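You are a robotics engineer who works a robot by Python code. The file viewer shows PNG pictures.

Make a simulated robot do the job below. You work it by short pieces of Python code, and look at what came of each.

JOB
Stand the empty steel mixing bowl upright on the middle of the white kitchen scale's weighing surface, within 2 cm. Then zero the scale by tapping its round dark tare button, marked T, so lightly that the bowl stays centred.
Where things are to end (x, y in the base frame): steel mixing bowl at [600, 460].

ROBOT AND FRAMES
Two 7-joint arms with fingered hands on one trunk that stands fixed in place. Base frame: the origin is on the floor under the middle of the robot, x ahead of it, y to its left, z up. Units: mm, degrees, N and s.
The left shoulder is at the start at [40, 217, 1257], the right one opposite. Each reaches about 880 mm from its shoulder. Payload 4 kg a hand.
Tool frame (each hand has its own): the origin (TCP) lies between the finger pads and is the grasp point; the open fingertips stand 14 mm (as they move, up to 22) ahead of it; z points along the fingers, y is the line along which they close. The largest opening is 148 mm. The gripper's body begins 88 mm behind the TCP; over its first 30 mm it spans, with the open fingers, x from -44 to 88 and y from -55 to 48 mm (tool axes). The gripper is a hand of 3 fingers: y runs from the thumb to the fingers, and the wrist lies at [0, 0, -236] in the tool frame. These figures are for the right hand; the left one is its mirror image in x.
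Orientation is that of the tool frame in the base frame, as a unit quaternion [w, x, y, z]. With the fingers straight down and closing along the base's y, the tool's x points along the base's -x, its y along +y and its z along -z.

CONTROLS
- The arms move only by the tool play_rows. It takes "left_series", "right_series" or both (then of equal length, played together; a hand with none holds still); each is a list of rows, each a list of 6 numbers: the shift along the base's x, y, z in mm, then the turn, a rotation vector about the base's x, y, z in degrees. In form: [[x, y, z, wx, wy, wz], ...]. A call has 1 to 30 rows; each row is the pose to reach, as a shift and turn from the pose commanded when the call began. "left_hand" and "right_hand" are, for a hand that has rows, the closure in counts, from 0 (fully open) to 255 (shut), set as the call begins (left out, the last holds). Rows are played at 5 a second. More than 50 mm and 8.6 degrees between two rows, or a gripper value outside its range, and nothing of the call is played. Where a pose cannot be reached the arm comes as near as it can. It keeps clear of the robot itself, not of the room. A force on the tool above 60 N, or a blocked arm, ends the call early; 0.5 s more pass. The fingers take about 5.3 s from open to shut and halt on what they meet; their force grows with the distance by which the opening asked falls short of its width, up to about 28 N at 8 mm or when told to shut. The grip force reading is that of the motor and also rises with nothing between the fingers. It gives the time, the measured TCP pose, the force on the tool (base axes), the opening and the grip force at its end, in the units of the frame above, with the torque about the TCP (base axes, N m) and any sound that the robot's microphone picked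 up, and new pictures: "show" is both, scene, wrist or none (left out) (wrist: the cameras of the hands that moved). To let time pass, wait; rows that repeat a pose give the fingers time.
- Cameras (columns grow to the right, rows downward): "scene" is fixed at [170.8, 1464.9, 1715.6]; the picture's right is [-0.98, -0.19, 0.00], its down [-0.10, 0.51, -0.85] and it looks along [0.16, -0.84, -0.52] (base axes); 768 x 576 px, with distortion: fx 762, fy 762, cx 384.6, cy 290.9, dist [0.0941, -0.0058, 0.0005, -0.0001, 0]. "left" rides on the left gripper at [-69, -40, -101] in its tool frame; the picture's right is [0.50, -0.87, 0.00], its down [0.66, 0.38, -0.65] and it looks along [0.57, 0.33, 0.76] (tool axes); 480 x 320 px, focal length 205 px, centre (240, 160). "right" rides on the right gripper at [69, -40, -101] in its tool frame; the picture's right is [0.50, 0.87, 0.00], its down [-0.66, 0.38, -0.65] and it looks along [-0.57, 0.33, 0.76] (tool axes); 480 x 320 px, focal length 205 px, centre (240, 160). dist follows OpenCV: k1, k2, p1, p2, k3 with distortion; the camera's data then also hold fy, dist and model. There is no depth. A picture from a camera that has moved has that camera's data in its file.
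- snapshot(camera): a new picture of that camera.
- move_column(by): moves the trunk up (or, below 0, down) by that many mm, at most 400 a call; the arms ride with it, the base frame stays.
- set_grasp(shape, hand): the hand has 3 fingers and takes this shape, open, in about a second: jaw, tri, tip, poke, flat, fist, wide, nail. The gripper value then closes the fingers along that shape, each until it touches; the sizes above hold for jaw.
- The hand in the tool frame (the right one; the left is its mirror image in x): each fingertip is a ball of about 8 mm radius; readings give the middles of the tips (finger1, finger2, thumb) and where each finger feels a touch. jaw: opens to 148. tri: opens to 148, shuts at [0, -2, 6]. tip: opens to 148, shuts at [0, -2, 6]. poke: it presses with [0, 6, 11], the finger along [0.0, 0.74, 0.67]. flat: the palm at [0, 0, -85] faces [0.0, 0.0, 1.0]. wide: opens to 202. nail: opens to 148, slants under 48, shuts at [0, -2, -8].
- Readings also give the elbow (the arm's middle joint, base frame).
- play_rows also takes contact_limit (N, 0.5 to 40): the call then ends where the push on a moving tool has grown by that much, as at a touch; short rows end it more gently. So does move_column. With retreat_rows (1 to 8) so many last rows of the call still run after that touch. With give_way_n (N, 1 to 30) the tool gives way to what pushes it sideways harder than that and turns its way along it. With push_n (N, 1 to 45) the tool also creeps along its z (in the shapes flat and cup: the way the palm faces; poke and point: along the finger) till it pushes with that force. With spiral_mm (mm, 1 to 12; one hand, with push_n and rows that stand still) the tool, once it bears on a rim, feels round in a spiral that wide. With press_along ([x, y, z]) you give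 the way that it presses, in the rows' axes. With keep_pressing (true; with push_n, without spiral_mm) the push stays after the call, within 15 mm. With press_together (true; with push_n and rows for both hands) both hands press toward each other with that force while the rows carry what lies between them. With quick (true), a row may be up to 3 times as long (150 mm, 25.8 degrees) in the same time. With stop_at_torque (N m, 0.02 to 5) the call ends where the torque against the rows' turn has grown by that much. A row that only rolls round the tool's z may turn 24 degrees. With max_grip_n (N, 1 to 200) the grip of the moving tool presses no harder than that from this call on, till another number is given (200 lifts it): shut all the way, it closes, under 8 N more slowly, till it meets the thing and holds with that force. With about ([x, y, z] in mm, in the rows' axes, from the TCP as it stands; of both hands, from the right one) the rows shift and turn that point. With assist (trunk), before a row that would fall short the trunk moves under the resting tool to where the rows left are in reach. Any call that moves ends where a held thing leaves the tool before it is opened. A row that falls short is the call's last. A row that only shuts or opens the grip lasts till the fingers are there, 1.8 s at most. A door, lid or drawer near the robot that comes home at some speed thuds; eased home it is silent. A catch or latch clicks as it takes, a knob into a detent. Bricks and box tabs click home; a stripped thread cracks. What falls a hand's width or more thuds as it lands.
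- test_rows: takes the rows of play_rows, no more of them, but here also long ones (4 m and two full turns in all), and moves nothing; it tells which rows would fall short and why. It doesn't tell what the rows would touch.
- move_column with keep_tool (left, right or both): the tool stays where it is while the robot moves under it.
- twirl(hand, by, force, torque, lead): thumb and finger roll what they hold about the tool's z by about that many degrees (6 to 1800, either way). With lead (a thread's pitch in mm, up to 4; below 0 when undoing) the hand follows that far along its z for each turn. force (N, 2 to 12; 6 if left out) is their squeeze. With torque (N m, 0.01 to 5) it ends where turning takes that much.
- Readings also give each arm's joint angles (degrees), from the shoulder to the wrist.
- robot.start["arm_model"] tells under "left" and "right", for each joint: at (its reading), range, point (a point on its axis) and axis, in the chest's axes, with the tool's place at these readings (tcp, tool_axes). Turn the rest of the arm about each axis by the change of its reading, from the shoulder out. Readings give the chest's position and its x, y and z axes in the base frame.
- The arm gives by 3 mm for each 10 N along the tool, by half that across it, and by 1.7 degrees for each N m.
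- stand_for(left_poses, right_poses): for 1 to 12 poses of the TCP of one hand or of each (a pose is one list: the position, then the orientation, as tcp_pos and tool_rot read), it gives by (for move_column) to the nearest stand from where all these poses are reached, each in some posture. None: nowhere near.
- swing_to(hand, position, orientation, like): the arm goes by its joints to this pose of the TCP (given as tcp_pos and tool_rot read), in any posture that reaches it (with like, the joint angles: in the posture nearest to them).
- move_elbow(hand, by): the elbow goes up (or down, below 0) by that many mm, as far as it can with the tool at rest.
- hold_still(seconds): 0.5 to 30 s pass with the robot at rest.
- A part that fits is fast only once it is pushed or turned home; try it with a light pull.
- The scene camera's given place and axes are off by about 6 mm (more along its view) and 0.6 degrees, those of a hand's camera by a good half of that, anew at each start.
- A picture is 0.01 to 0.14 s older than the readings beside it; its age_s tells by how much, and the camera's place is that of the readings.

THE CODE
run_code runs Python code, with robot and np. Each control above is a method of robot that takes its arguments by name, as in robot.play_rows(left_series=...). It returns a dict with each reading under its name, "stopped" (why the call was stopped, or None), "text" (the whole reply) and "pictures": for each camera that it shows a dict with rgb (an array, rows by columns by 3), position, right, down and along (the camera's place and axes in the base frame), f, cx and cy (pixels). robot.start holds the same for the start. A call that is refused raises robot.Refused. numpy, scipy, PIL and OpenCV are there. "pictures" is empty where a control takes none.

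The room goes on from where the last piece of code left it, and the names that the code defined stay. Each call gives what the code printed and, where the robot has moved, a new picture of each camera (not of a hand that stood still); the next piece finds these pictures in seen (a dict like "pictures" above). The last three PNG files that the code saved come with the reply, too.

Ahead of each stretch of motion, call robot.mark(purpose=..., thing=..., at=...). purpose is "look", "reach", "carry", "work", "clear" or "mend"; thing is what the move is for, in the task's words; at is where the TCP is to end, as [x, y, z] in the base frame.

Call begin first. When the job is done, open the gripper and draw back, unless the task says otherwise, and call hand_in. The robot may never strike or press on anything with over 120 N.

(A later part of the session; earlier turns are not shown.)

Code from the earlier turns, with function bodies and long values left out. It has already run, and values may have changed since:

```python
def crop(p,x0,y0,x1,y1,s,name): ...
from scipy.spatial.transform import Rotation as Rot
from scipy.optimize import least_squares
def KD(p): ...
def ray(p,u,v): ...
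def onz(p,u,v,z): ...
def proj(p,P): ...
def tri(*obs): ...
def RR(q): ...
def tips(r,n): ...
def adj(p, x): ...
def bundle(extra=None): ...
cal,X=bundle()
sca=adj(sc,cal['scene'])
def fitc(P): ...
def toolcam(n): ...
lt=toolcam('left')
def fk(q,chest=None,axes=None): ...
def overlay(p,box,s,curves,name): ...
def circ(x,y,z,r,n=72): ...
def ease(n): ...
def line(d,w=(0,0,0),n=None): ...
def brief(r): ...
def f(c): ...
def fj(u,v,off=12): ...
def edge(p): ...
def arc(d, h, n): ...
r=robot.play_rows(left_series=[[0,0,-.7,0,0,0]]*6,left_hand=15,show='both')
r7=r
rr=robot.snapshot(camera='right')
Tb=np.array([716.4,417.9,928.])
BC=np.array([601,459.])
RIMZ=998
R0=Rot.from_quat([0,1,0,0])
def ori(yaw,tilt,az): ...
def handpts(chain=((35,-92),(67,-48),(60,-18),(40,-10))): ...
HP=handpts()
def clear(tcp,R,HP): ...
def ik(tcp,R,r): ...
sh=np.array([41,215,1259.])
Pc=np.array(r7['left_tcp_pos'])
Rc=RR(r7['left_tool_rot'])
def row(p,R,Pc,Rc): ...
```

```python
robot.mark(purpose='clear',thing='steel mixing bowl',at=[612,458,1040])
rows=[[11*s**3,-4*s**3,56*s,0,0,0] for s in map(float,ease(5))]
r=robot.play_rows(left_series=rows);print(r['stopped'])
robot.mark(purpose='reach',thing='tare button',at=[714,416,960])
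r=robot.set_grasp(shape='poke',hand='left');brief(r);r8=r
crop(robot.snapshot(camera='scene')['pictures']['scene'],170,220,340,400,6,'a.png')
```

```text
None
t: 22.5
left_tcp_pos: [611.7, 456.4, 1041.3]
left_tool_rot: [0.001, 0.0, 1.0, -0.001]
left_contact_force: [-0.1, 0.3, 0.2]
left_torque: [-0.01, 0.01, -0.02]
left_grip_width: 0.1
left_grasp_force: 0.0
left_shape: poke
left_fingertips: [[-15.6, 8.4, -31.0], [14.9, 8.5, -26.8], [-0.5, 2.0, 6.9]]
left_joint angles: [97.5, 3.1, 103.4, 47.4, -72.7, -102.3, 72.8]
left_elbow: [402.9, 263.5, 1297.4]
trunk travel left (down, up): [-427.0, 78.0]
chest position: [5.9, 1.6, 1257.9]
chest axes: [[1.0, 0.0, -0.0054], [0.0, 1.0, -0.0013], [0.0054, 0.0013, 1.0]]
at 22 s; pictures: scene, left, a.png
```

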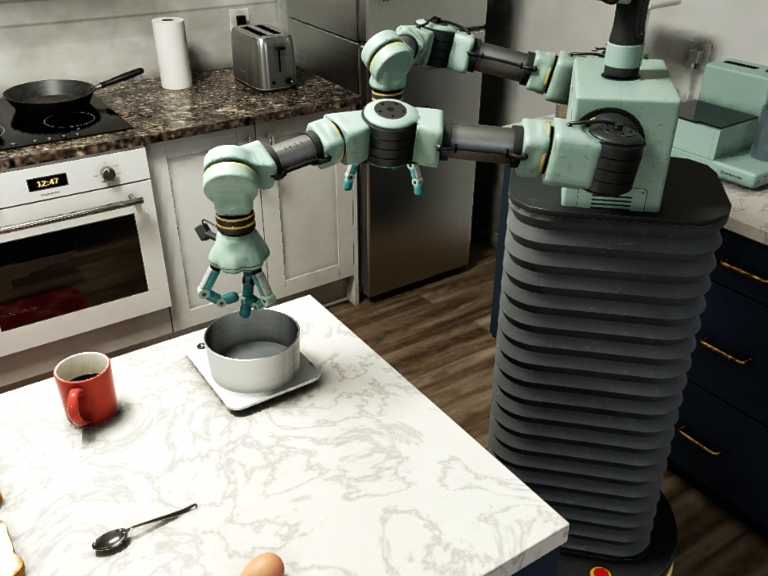

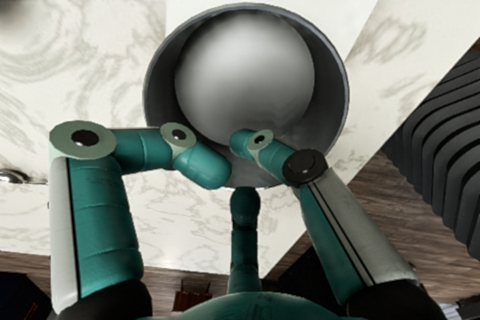

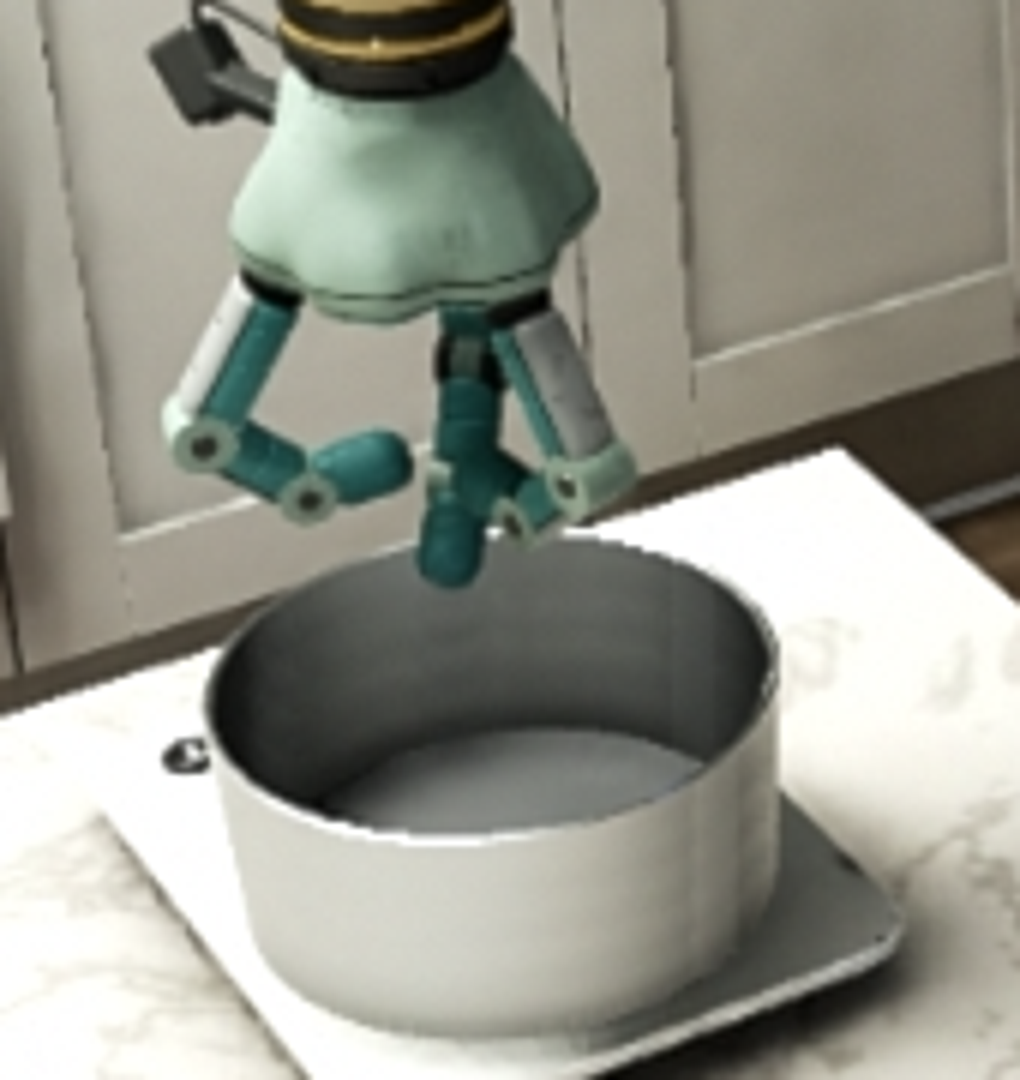

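```python
l8=seen['left'];s8=seen['scene']
k1,k2=fj(85,138),fj(179,134);print(k1,k2)
def tj(u,v,xx=-12):
    o,d=ray(lt,u,v);P=o+d*(xx-o[0])/d[0];return np.array([-P[1],P[2]])
t1,t2=tj(304,166),tj(259,139);print(t1,t2)
def handpts2():
    P=[]
    ch=((33,-92,12),(*k1,11),(*k2,10),(18,-29,9))
    for e in(np.array([.866,.5]),np.array([-.866,.5])):
        for a,b in zip(ch[:-1],ch[1:]):
            for t in np.linspace(0,1,8):
                q=np.array(a)*(1-t)+np.array(b)*t;P.append([*(e*q[0]),q[1],q[2]])
    th=((33,-92,12),(*t1,11),(*t2,10),(-2,7,9))
    for a,b in zip(th[:-1],th[1:]):
        for t in np.linspace(0,1,8):
            q=np.array(a)*(1-t)+np.array(b)*t;P.append([0,-q[0],q[1],q[2]])
    for a in np.linspace(0,6.28,36):
        for z in(-85,-110,-136):P.append([50*np.cos(a),50*np.sin(a),z,0])
    P.append([-76,-44,-111,22])
    return np.array(P)
HP=handpts2()
la=adj(l8,cal['left'])
overlay(la,(120,0,370,200),4,[(circ(601,459,998,79.5),(255,0,0))],'a.png')
overlay(adj(s8,cal['scene']),(170,220,340,400),6,[(RR(r8['left_tool_rot']).apply(HP[:,:3])+r8['left_tcp_pos'],(255,0,0)),(circ(601,459,998,79.5),(0,0,255))],'b.png')
tipc=np.array([-.5,2,6.9])
res=[]
for yaw in range(-200,95,5):
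  for tilt in range(14,42,2):
    for az in range(180,275,5):
        R=ori(yaw,tilt,az);tcp=Tb+[0,0,7]-R.apply(tipc)
        reach=np.linalg.norm(tcp+R.apply([0,0,-236])-sh)
        if reach>640:continue
        W=R.apply(HP[:48,:3])+tcp
        c=min(clear(tcp+[0,0,h],R,HP) for h in(0,20,40))
        res.append((c,yaw,tilt,az,reach,(W[:,2]-HP[:48,3]).min()-927,np.degrees(np.arccos(-R.apply([0,.74,.67])[2]))))
res=np.array(res)
for yaw in range(-200,95,10):
    a=res[(res[:,1]==yaw)&(res[:,5]>6)];print(a[a[:,0].argmax()])
a=res[(res[:,1]>20)&(res[:,5]>6)];print(a[np.argsort(-a[:,0])[:20]])
```

```text
[ 64.41 -46.21] [ 38.85 -24.72]
[ 33.46 -42.2 ] [ 16.81 -12.69]
[  -5.74 -200.     40.    245.    628.6     9.21    9.21]
[   3.38 -190.     38.    245.    630.54    7.28   14.53]
[  11.84 -180.     32.    245.    638.37    9.03   22.54]
[  11.13 -170.     32.    245.    638.05    7.18   27.2 ]
[   3.8  -160.     28.    240.    636.46    8.74   35.42]
[  -0.66 -150.     28.    240.    636.14    8.36   40.07]
[  -3.64 -140.     26.    240.    639.99   10.16   44.51]
[  -3.04 -130.     30.    245.    640.      7.12   47.47]
[  -3.57 -120.     32.    245.    636.6     6.52   52.96]
[  -2.54 -110.     34.    245.    633.5     6.6    58.71]
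[  -0.1  -100.     36.    245.    630.7     7.42   64.57]
[  6.43 -90.    40.   250.   637.73   6.04  69.48]
[ 10.55 -80.    40.   250.   637.73   9.37  74.01]
[ 14.   -70.    40.   250.   637.78  13.1   78.02]
[ 12.33 -60.    38.   250.   639.5   18.02  79.69]
[  2.78 -50.    38.   250.   639.65  22.01  82.33]
[ -6.09 -40.    40.   250.   638.26  25.46  86.2 ]
[-10.86 -30.    30.   245.   639.8   32.62  77.78]
[-11.   -20.    40.   250.   638.78  31.    87.85]
[-11.29 -10.    18.   210.   638.07  23.45  60.64]
[-11.29   0.    20.   225.   639.73  23.67  63.22]
[-11.14  10.    40.   250.   639.73  20.95  84.19]
[-11.14  20.    36.   245.   632.78  16.63  76.44]
[-11.    30.    32.   245.   638.54  15.29  69.92]
[ -3.21  40.    40.   245.   628.87   7.07  71.81]
[  5.99  50.    36.   245.   633.62   6.85  64.57]
[ 12.34  60.    32.   245.   639.34   7.6   57.72]
[  1.81  70.    28.   240.   638.08   8.72  49.31]
[ -7.89  80.    28.   240.   638.24   8.06  44.73]
[-11.    90.    24.   230.   634.98  11.7   36.34]
[[ 12.34  60.    32.   245.   639.34   7.6   57.72]
 [ 12.08  60.    34.   245.   636.48   6.05  58.71]
 [ 11.    60.    28.   240.   637.87   9.89  53.73]
 [ 10.6   55.    34.   245.   636.37   7.11  61.08]
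 [ 10.3   55.    32.   245.   639.23   8.6   59.99]
 [  9.55  60.    22.   230.   639.96  13.59  47.98]
 [  9.44  60.    30.   240.   633.99   8.31  54.53]
 [  8.9   60.    26.   235.   635.22  10.85  50.92]
 [  8.63  55.    32.   240.   630.23   7.6   57.72]
 [  8.5   65.    32.   245.   639.45   6.72  55.38]
 [  8.35  55.    30.   240.   633.88   9.14  56.77]
 [  8.35  60.    24.   230.   634.43  11.98  48.37]
 [  8.25  60.    22.   225.   635.42  13.28  46.14]
 [  8.19  60.    32.   240.   630.34   6.72  55.38]
 [  8.04  55.    28.   240.   637.75  10.67  55.85]
 [  7.78  60.    28.   235.   630.59   9.24  51.55]
 [  7.39  55.    34.   240.   626.82   6.05  58.71]
 [  7.03  65.    28.   240.   637.98   9.24  51.55]
 [  7.02  60.    24.   225.   629.46  11.64  46.37]
 [  6.78  60.    22.   220.   631.53  13.07  44.27]]
at 22 s; pictures: a.png, b.png
```

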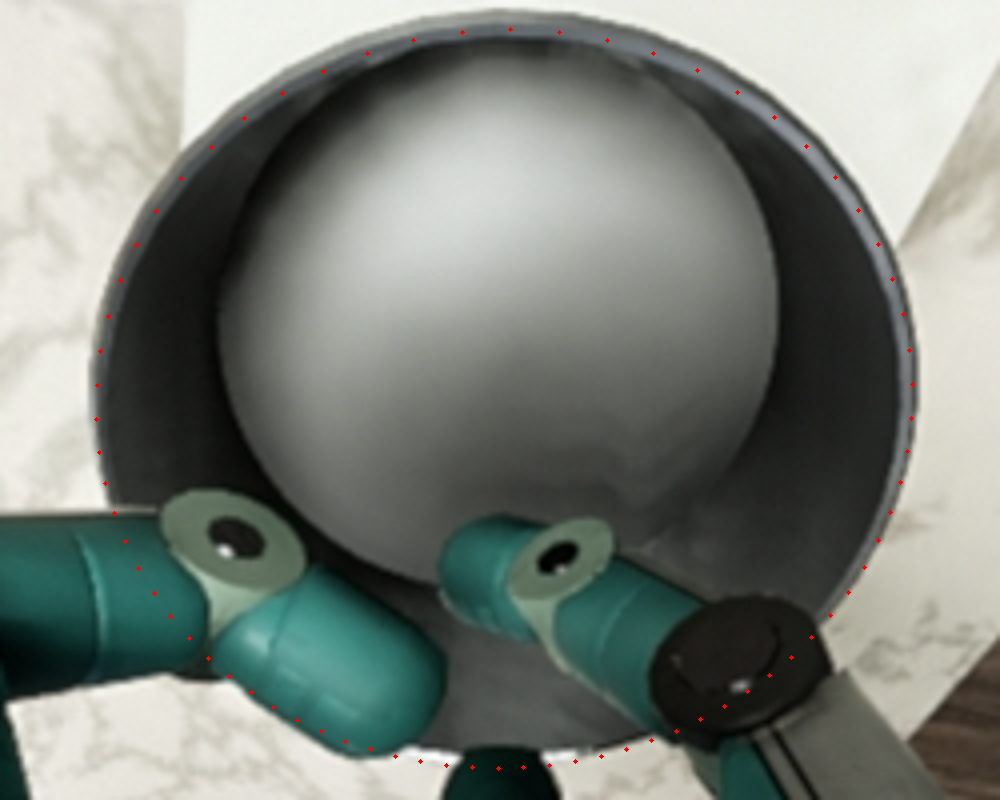

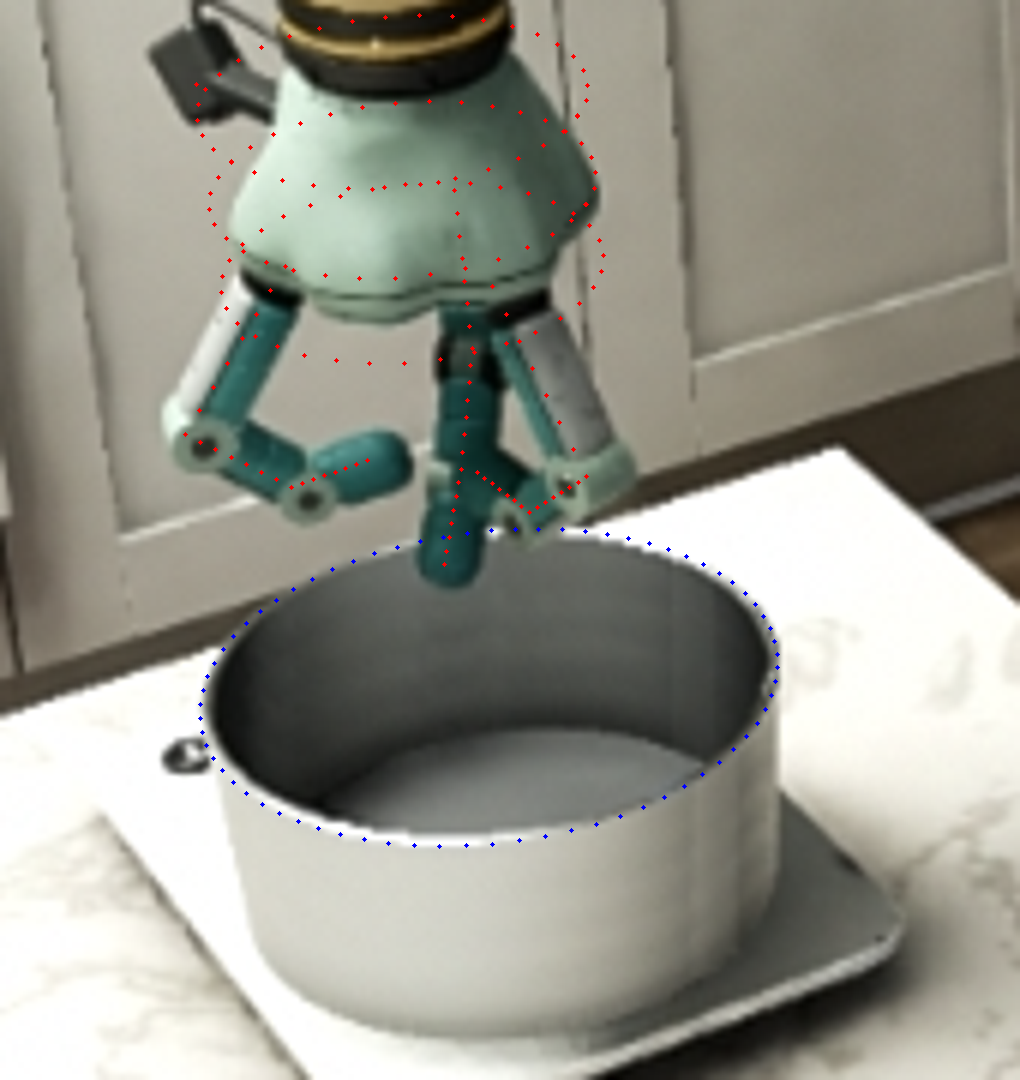

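```python
BC=np.array([602,458.])
Rp=ori(59,26,235)
def camat(tcp,R):
    q=dict(lt);q['position']=R.apply(lt['position'])+tcp
    for k in('right','down','along'):q[k]=R.apply(lt[k])
    return q
for off in[(0,0,90),(-10,-10,80),(-10,-15,70),(-5,-20,60),(-8,-20,50),(-8,-22,40),(-10,-25,45),(-15,-25,60),(-15,-15,90)]:
    tcp=Tb+off-Rp.apply(tipc);print(off,proj(camat(tcp,Rp),Tb),round(clear(tcp,Rp,HP),1))
Pc=np.array(r8['left_tcp_pos']);Rc=RR(r8['left_tool_rot'])
H=Tb+[-8,-24,45]-Rp.apply(tipc)
w=np.degrees((Rp*Rc.inv()).as_rotvec());print(w,np.linalg.norm(w),H)
sm=lambda x:(lambda y:y*y*(3-2*y))(np.clip(x,0,1))
n=17;t=np.arange(1,n+1)/n
rows=[[*((H-Pc)[:2]*sm(a/.78)),(H-Pc)[2]*sm((a-.45)/.55),*(w*sm(a/.75))] for a in t]
rows=[list(map(float,x)) for x in rows]
print([round(clear(Pc+x[:3],Rot.from_rotvec(np.radians(x[3:]))*Rc,HP)) for x in rows])
end=Tb+[0,0,4]-Rp.apply(tipc)
print(robot.test_rows(left_series=rows+[row(end,Rp,Pc,Rc)])['text'],ik(H,Rp,r8),ik(end,Rp,r8),clear(end,Rp,HP))
```

```text
(0, 0, 90) [[255.55 126.85]] 29.9
(-10, -10, 80) [[251.33 114.31]] 22.4
(-10, -15, 70) [[245.45 112.29]] 19.7
(-5, -20, 60) [[236.18 114.84]] 23.6
(-8, -20, 50) [[235.51 112.81]] 21.5
(-8, -22, 40) [[230.86 112.38]] 18.8
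(-10, -25, 45) [[230.44 107.92]] 20.7
(-15, -25, 60) [[237.14 102.17]] 22.0
(-15, -15, 90) [[251.2 106.7]] 30.0
[ 11.74 -24.36  57.98] 63.977121008567806 [708.14 389.99 979.04]
[27, 27, 27, 27, 27, 28, 28, 28, 28, 29, 31, 29, 27, 25, 25, 23, 22]
every row is in reach
left fingertips at the last pose, as now bent (base frame): [[708.0, 421.0, 972.0], [695.0, 397.0, 956.0], [715.0, 418.0, 932.0]] (array([ 84.22, -11.  ,  91.56,  44.94, -78.67, -70.49, 137.6 ]), np.float64(0.015362930524412174)) (array([ 80.21,  -3.33,  90.72,  31.6 , -80.39, -68.13, 143.76]), np.float64(0.024957192914428793)) 5.521455589337179
at 22 s; pictures: scene
```

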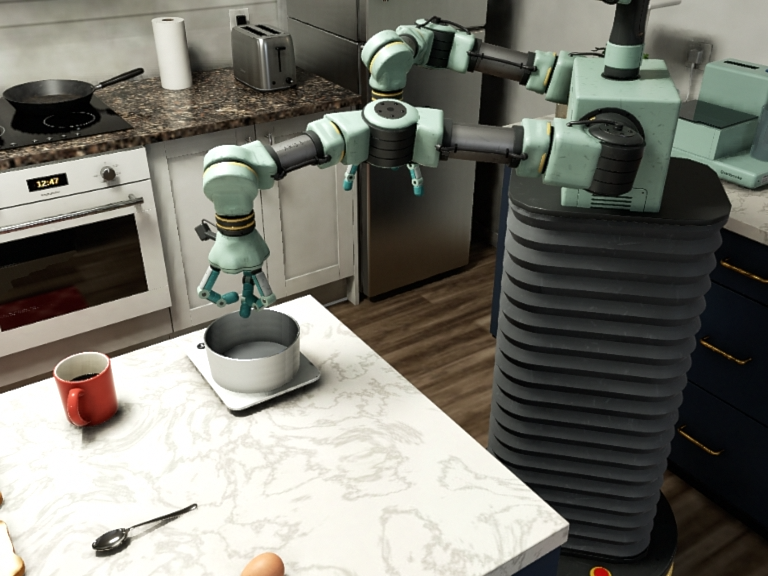

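```python
robot.mark(purpose='reach',thing='tare button',at=[716,414,942])
r=robot.play_rows(left_series=rows,show='both');brief(r);r9=r
l9=r['pictures']['left'];s9=r['pictures']['scene']
overlay(adj(l9,cal['left']),(180,70,290,170),9,[(circ(*Tb,9,24),(255,0,0))],'a.png')
overlay(adj(l9,cal['left']),(0,0,480,320),2,[(circ(*BC,998,79.5),(255,0,0))],'c.png')
overlay(adj(s9,cal['scene']),(160,240,330,420),6,[(tips(r,'left'),(255,0,0)),(circ(*Tb,9,12),(0,0,255))],'b.png')
```

```text
t: 26.3
left_tcp_pos: [707.3, 389.6, 979.3]
left_tool_rot: [0.202, -0.479, 0.848, 0.097]
left_contact_force: [0.5, 0.3, 0.4]
left_torque: [-0.03, 0.0, -0.03]
left_grip_width: 0.1
left_grasp_force: 0.0
left_shape: poke
left_fingertips: [[-16.1, 9.0, -32.6], [16.6, 9.4, -31.6], [-0.2, -0.2, 6.3]]
left_joint angles: [84.3, -12.6, 90.5, 48.4, -76.7, -71.0, 135.5]
left_elbow: [397.9, 166.9, 1219.8]
left joints allow a turn about the tool's z of: [320.0, -30.0]
trunk travel left (down, up): [-427.0, 78.0]
chest position: [6.0, 0.6, 1257.5]
chest axes: [[1.0, 0.0, -0.0055], [0.0, 1.0, -0.0008], [0.0055, 0.0008, 1.0]]
at 26 s; pictures: scene, left, a.png, c.png, b.png
```

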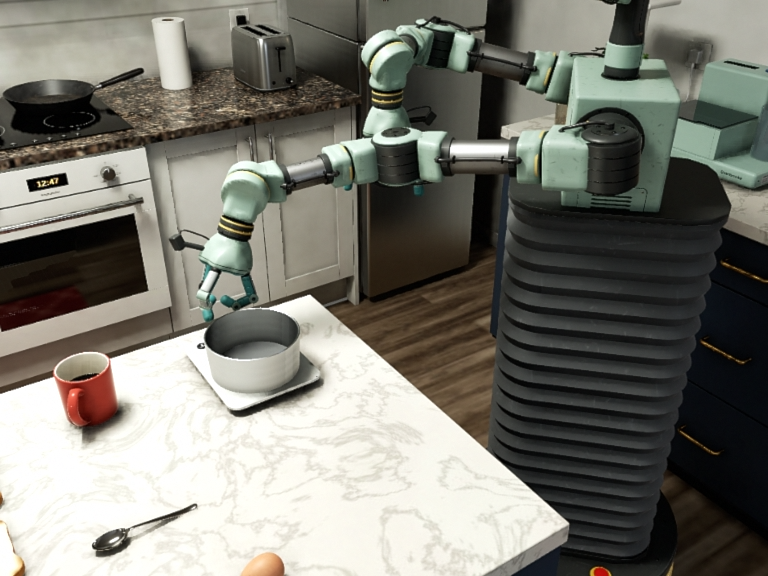

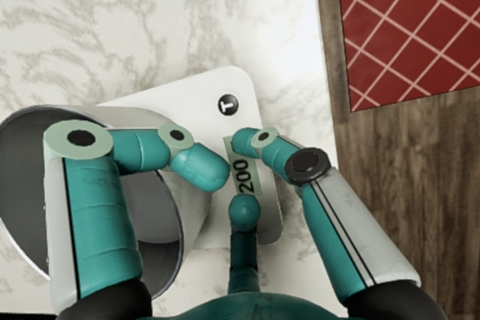

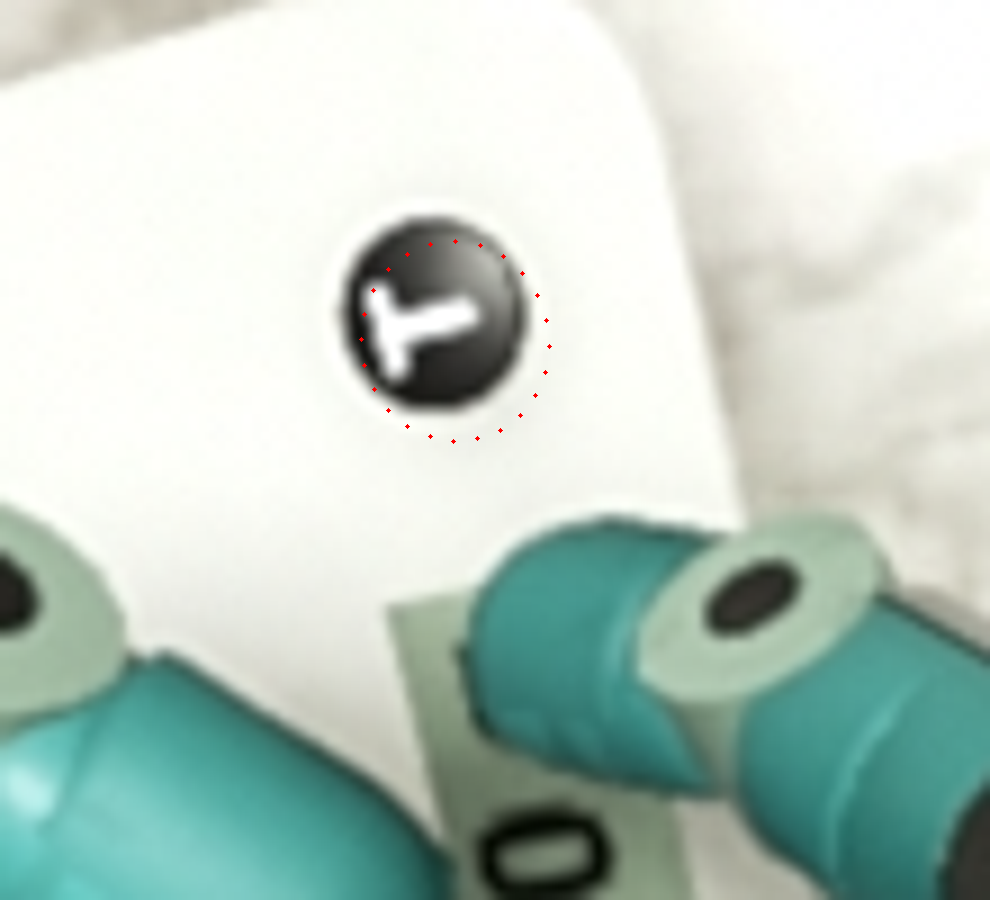

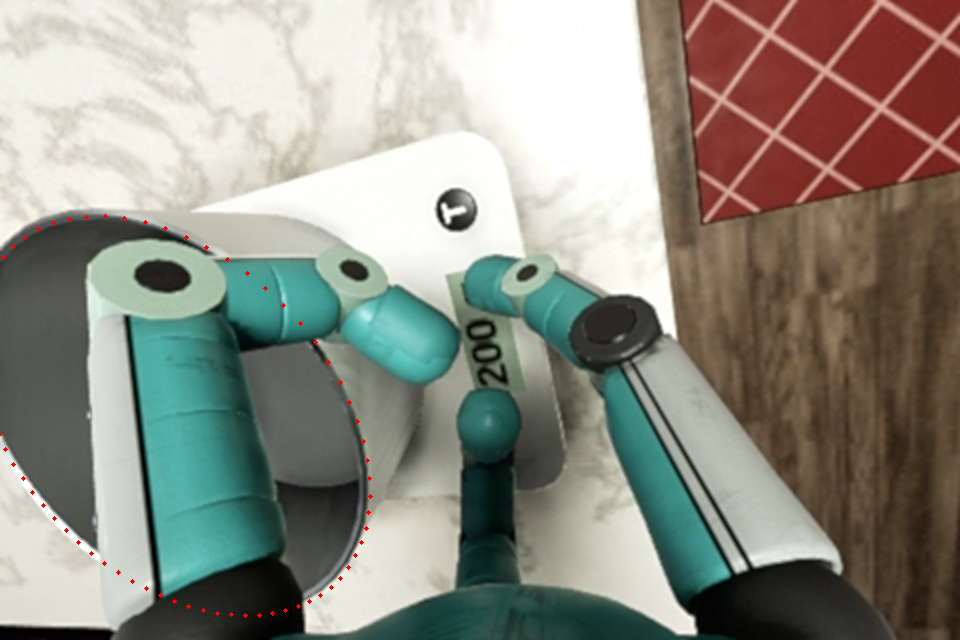

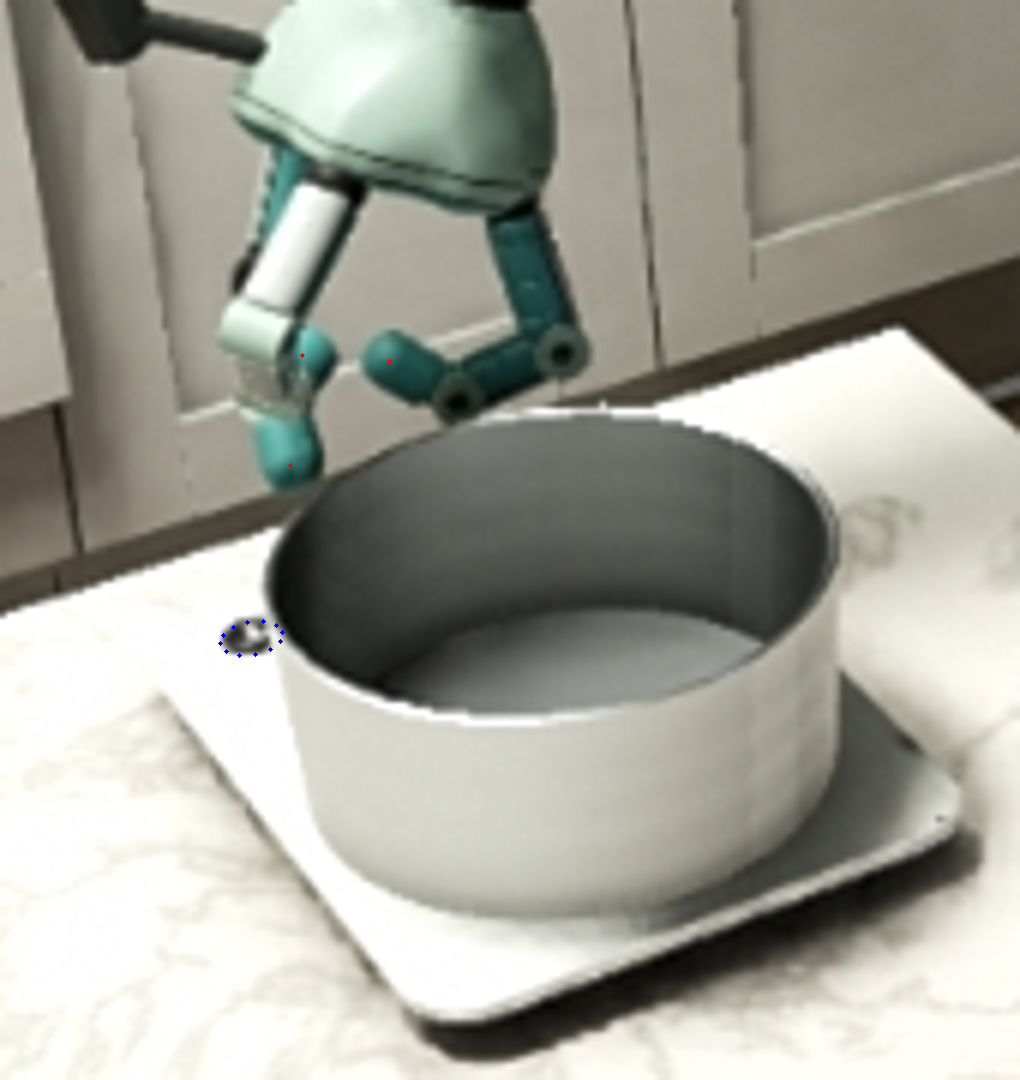

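```python
la=adj(l9,cal['left'])
u,v=179.5+435/9,69.5+314/9
print(onz(la,u,v,927.5),tri((la,u,v),(sca,201.3,345.3)),proj(la,tips(r9,'left')[2]))
Tb=np.array([718,418.7,928.5])
tip=tips(r9,'left')[2];d=Tb+[0,0,8+6]-tip;print(tip,d)
Pc=np.array(r9['left_tcp_pos']);Rc=RR(r9['left_tool_rot'])
t=np.arange(1,7)/6
rows=[[float(d[0]*sm(a)),float(d[1]*sm(a)),float(d[2]*sm(a)),0,0,0] for a in t]
print([round(clear(Pc+x[:3],Rc,HP),1) for x in rows],clear(Pc+d-[0,0,9],Rc,HP[:72]),clear(Pc+d-[0,0,9],Rc,HP[72:]))
robot.mark(purpose='reach',thing='tare button',at=(Pc+d).round().tolist())
r=robot.play_rows(left_series=rows,show='both');brief(r);r10=r;print(tips(r,'left'))
l=r['pictures']['left'];s_=r['pictures']['scene']
overlay(adj(l,cal['left']),(150,70,330,260),5,[(circ(*Tb,9,24),(255,0,0))],'a.png')
overlay(adj(s_,cal['scene']),(160,240,330,420),6,[(tips(r,'left'),(255,0,0))],'b.png')
crop(robot.snapshot(camera='right')['pictures']['right'],270,160,390,280,8,'c.png')
```

```text
[717.59 420.92 927.5 ] (array([716.93, 419.81, 930.06]), [1.2, 1.2]) [[241.33 143.52]]
[709.14 391.91 973.73] [  8.86  26.79 -31.23]
[np.float64(20.3), np.float64(17.6), np.float64(15.1), np.float64(11.5), np.float64(8.2), np.float64(6.9)] 6.925825094922562 5.964249561117351
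t: 28.8
left_tcp_pos: [716.1, 418.1, 947.5]
left_tool_rot: [0.202, -0.479, 0.849, 0.098]
left_contact_force: [-0.1, -0.2, 0.9]
left_torque: [-0.02, -0.01, 0.02]
left_grip_width: 0.1
left_grasp_force: 0.0
left_shape: poke
left_fingertips: [[-16.1, 9.0, -32.6], [16.6, 9.4, -31.6], [-0.2, -0.2, 6.3]]
left_joint angles: [81.2, -5.4, 89.4, 37.1, -77.4, -69.3, 139.9]
left_elbow: [402.1, 209.5, 1202.9]
left joints allow a turn about the tool's z of: [320.0, -30.0]
trunk travel left (down, up): [-427.0, 78.0]
chest position: [6.0, 0.7, 1257.5]
chest axes: [[1.0, 0.0, -0.0055], [0.0, 1.0, -0.0009], [0.0055, 0.0009, 1.0]]
[[707.72 423.52 983.6 ]
 [692.59 398.81 968.41]
 [717.93 420.42 941.93]]
at 29 s; pictures: scene, left, a.png, b.png, c.png
```

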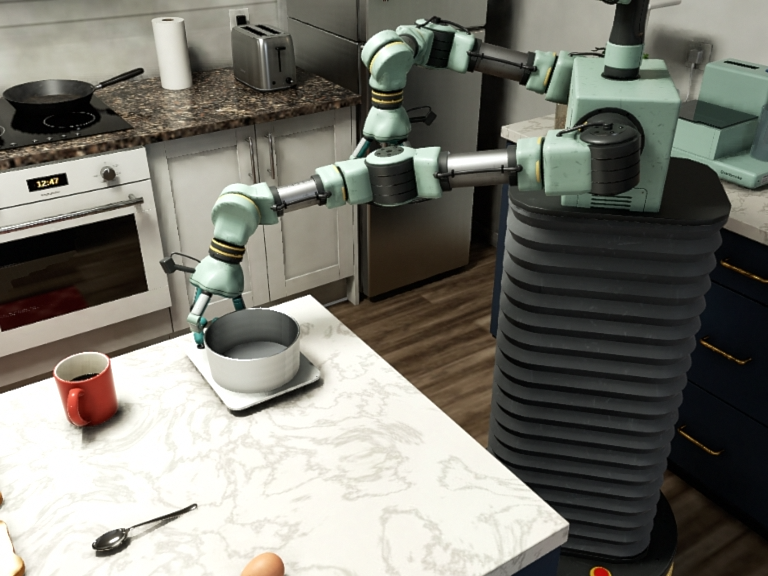

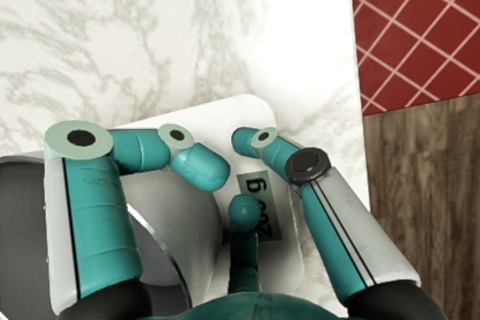

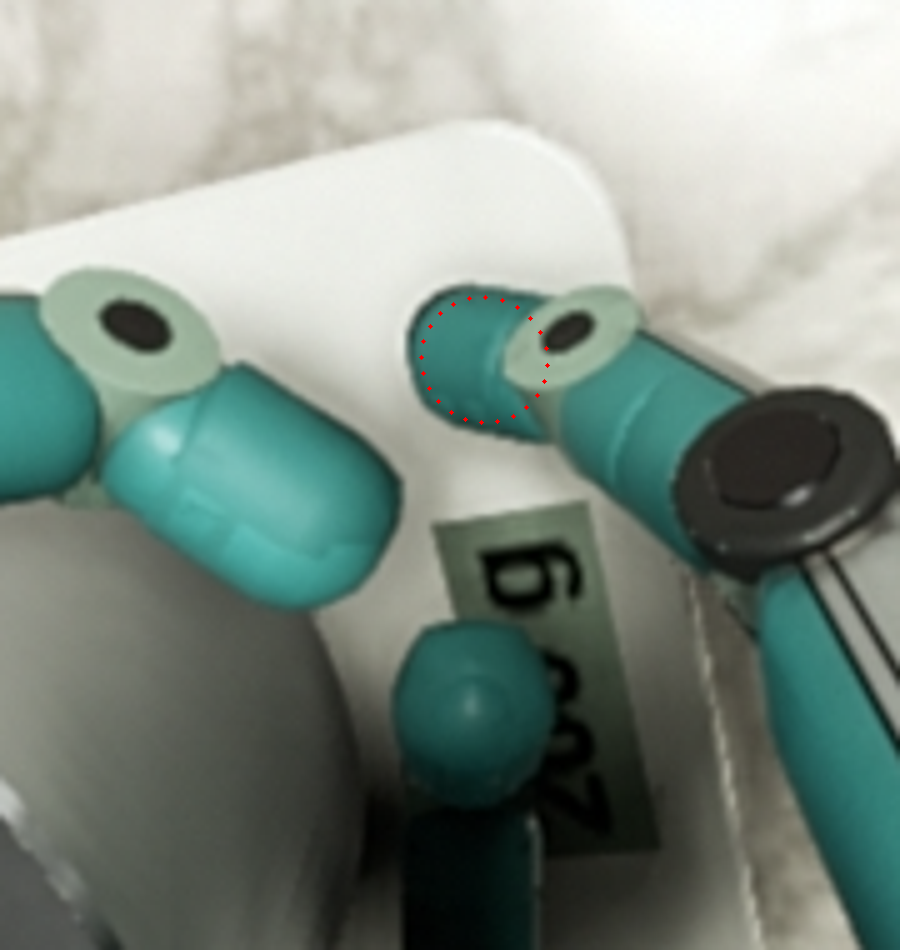

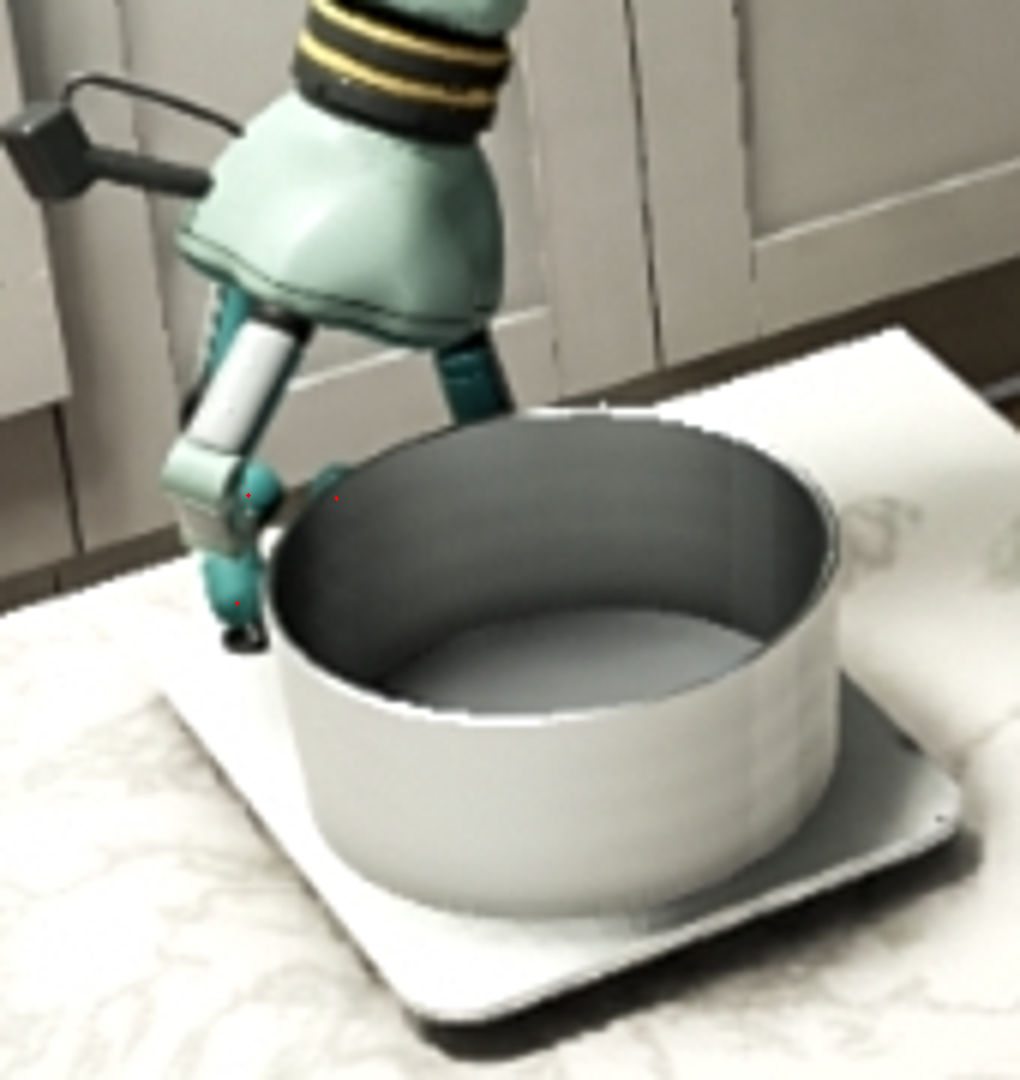

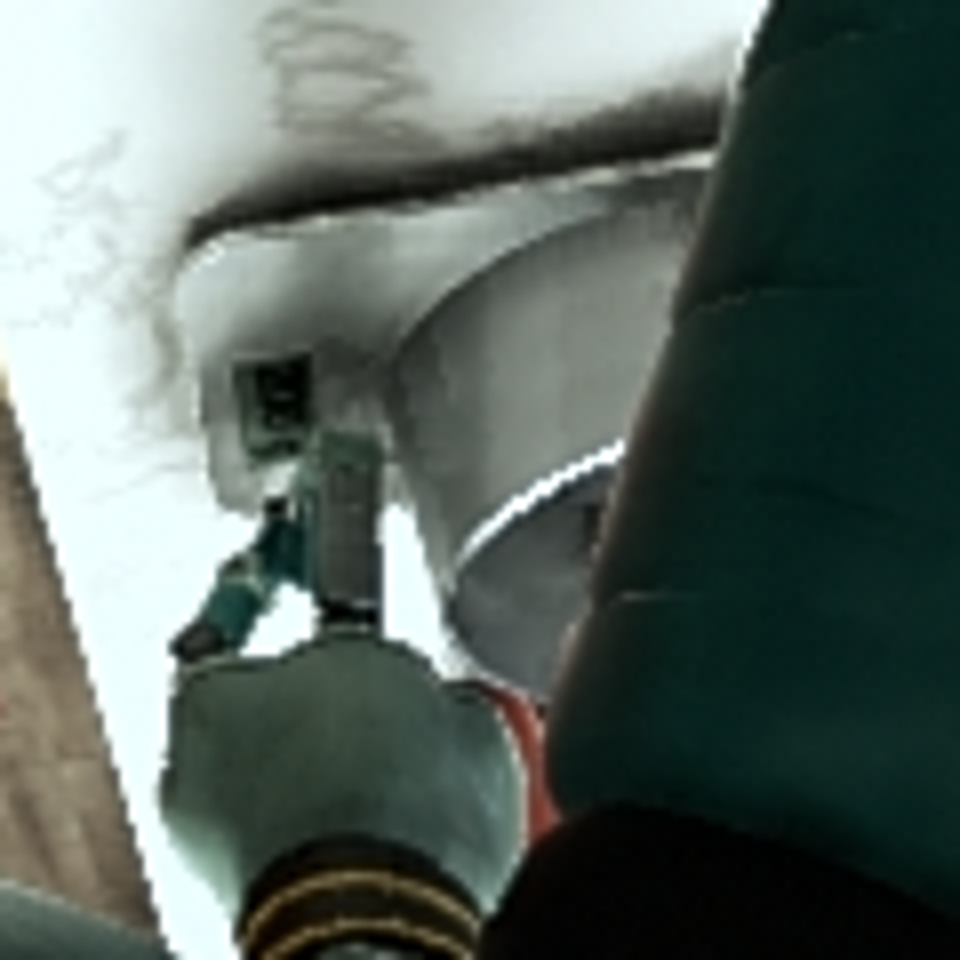

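```python
robot.mark(purpose='work',thing='tare button',at=[716,418,941])
down=[[0,0,-0.9*i,0,0,0] for i in range(1,14)]
z=down[-1][2]
rows=down+[[0,0,z+4,0,0,0],[0,-1,z+10,0,0,0]]
r=robot.play_rows(left_series=rows,contact_limit=3,retreat_rows=2,show='both');brief(r);r11=r;print(tips(r,'left'))
crop(r['pictures']['left'],150,70,330,260,5,'a.png')
```

```text
t: 31.8
left_tcp_pos: [716.6, 416.7, 953.6]
left_tool_rot: [0.201, -0.479, 0.849, 0.098]
left_contact_force: [0.2, 0.2, -0.1]
left_torque: [-0.02, 0.01, 0.0]
left_grip_width: 0.1
left_grasp_force: 0.0
left_shape: poke
left_fingertips: [[-16.1, 9.0, -32.6], [16.6, 9.4, -31.6], [-0.2, -0.2, 6.3]]
left_joint angles: [81.7, -6.1, 89.3, 38.5, -76.8, -69.8, 139.2]
left_elbow: [405.6, 205.0, 1204.1]
left joints allow a turn about the tool's z of: [320.0, -30.0]
a touch in row 8; it went on from row 14
trunk travel left (down, up): [-427.0, 78.0]
chest position: [5.9, 0.7, 1257.4]
chest axes: [[1.0, 0.0, -0.0054], [0.0, 1.0, -0.0008], [0.0054, 0.0008, 1.0]]
heard: click
[[708.28 422.16 989.71]
 [693.13 397.42 974.57]
 [718.42 419.01 948.02]]
at 32 s; pictures: scene, left, a.png
```

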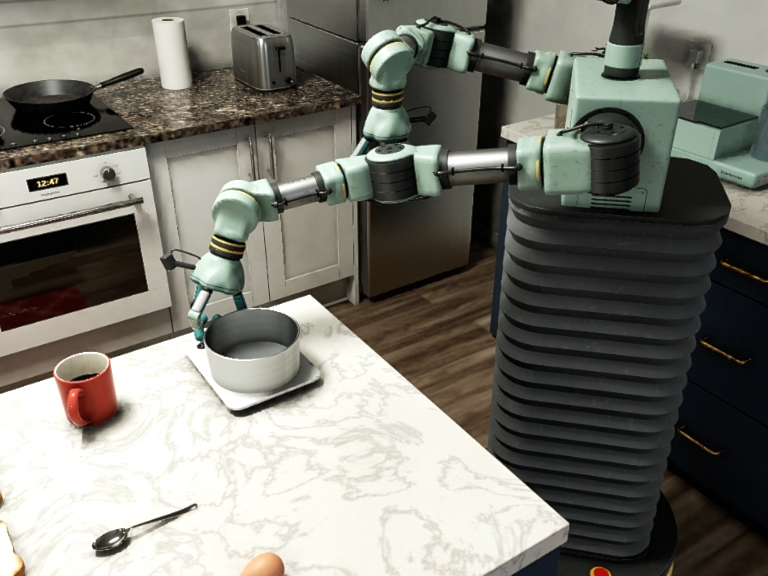

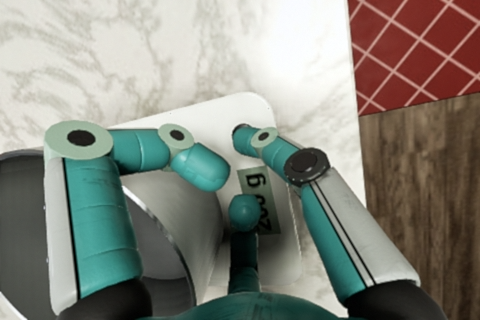

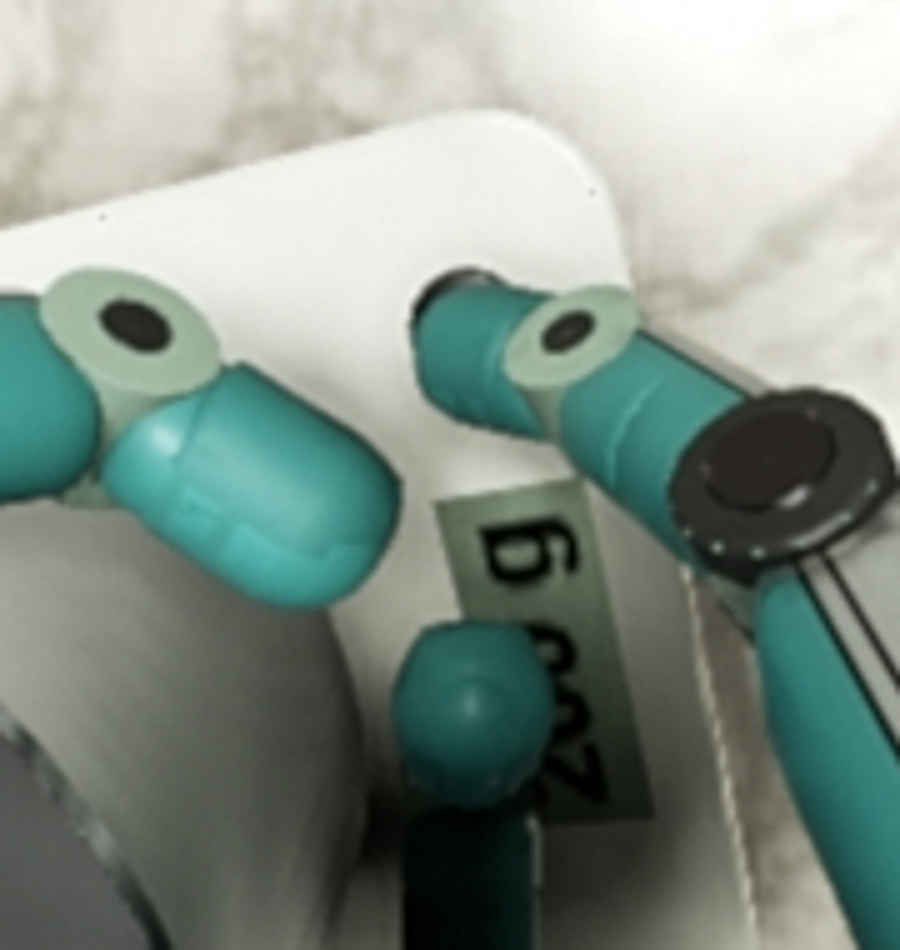

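```python
r=robot.hold_still(seconds=1.5);brief(r)
crop(robot.snapshot(camera='left')['pictures']['left'],150,70,330,260,5,'a.png')
```

```text
t: 33.3
left_tcp_pos: [716.6, 417.0, 953.6]
left_tool_rot: [0.202, -0.479, 0.848, 0.098]
left_contact_force: [0.5, -0.7, -0.3]
left_mean force: [-0.16, -0.19, -0.06]
left_torque: [0.0, -0.01, 0.0]
left_grip_width: 0.1
left_grasp_force: 0.1
left_shape: poke
left_fingertips: [[-16.1, 9.0, -32.6], [16.6, 9.4, -31.6], [-0.2, -0.2, 6.3]]
left_joint angles: [81.6, -6.1, 89.3, 38.5, -76.9, -69.8, 139.2]
left_elbow: [405.6, 205.0, 1204.1]
trunk travel left (down, up): [-427.0, 78.0]
chest position: [6.0, 0.8, 1257.5]
chest axes: [[1.0, 0.0, -0.0055], [0.0, 1.0, -0.0009], [0.0055, 0.0009, 1.0]]
at 33 s; pictures: scene, a.png
```

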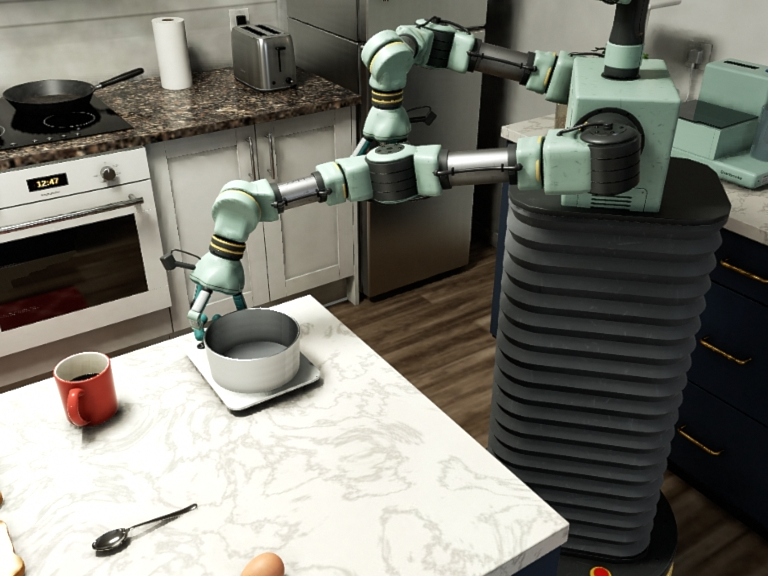

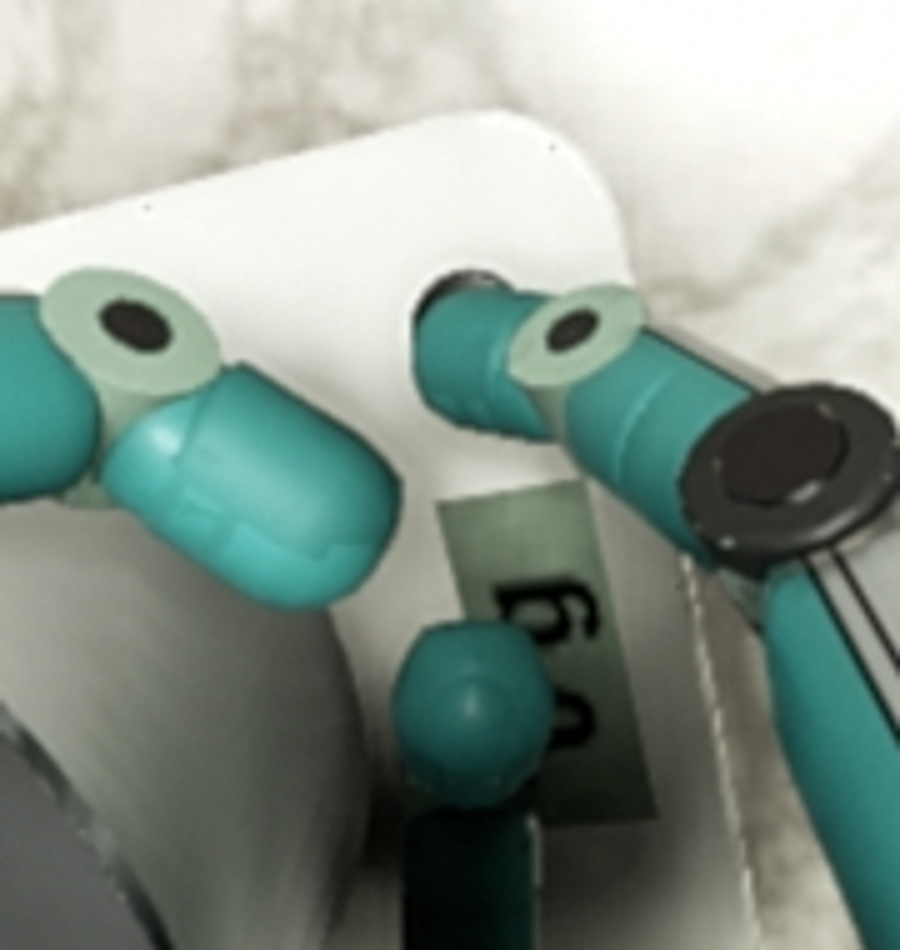

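```python
Pc=np.array(r['left_tcp_pos']);Rc=RR(r['left_tool_rot'])
Re=ori(55,22,222);w=np.degrees((Re*Rc.inv()).as_rotvec())
t=np.arange(1,9)/8
rows=[list(map(float,[4*sm(a/.4),-4*sm(a/.4),150*sm(a),*(w*sm((a-.35)/.65))])) for a in t]
cl=[round(clear(Pc+x[:3],Rot.from_rotvec(np.radians(x[3:]))*Rc,HP),1) for x in rows];print(cl)
tx=robot.test_rows(left_series=rows)['text'];print(tx)
assert min(cl)>6 and 'every row' in tx
robot.mark(purpose='clear',thing='tare button',at=(Pc+rows[-1][:3]).round().tolist())
r=robot.play_rows(left_series=rows,show='wrist');print(r['stopped'])
crop(r['pictures']['left'],200,90,320,210,7,'c.png')
r=robot.set_grasp(shape='jaw',hand='left');brief(r)
lf=robot.snapshot(camera='left')['pictures']['left'];sf=robot.snapshot(camera='scene')['pictures']['scene']
overlay(adj(lf,cal['left']),(90,90,330,290),4,[(circ(600,460,998,79.5),(255,0,0))],'a.png')
overlay(adj(sf,cal['scene']),(170,270,340,430),6,[(circ(600,460,998,79.5),(255,0,0))],'b.png')
```

```text
[np.float64(8.0), np.float64(10.5), np.float64(17.2), np.float64(35.9), np.float64(60.1), np.float64(79.5), np.float64(94.4), np.float64(100.2)]
every row is in reach
left fingertips at the last pose, as now bent (base frame): [[713.0, 422.0, 1138.0], [696.0, 398.0, 1126.0], [722.0, 414.0, 1098.0]]
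None
t: 36.2
left_tcp_pos: [719.0, 412.9, 1103.1]
left_tool_rot: [0.181, -0.455, 0.871, 0.047]
left_contact_force: [-0.1, -0.5, 0.7]
left_torque: [0.04, 0.0, -0.02]
left_grip_width: 146.5
left_grasp_force: 0.1
left_shape: jaw
left_fingertips: [[-69.2, 40.1, 6.1], [69.4, 40.5, 6.4], [-0.8, -80.2, 7.2]]
left_joint angles: [97.0, -4.1, 91.8, 38.7, -72.7, -86.7, 136.0]
left_elbow: [403.0, 218.6, 1301.1]
trunk travel left (down, up): [-427.0, 78.0]
chest position: [6.1, 0.9, 1257.4]
chest axes: [[1.0, 0.0, -0.0055], [0.0, 1.0, -0.0011], [0.0055, 0.0011, 1.0]]
at 36 s; pictures: scene, left, c.png, a.png, b.png
```

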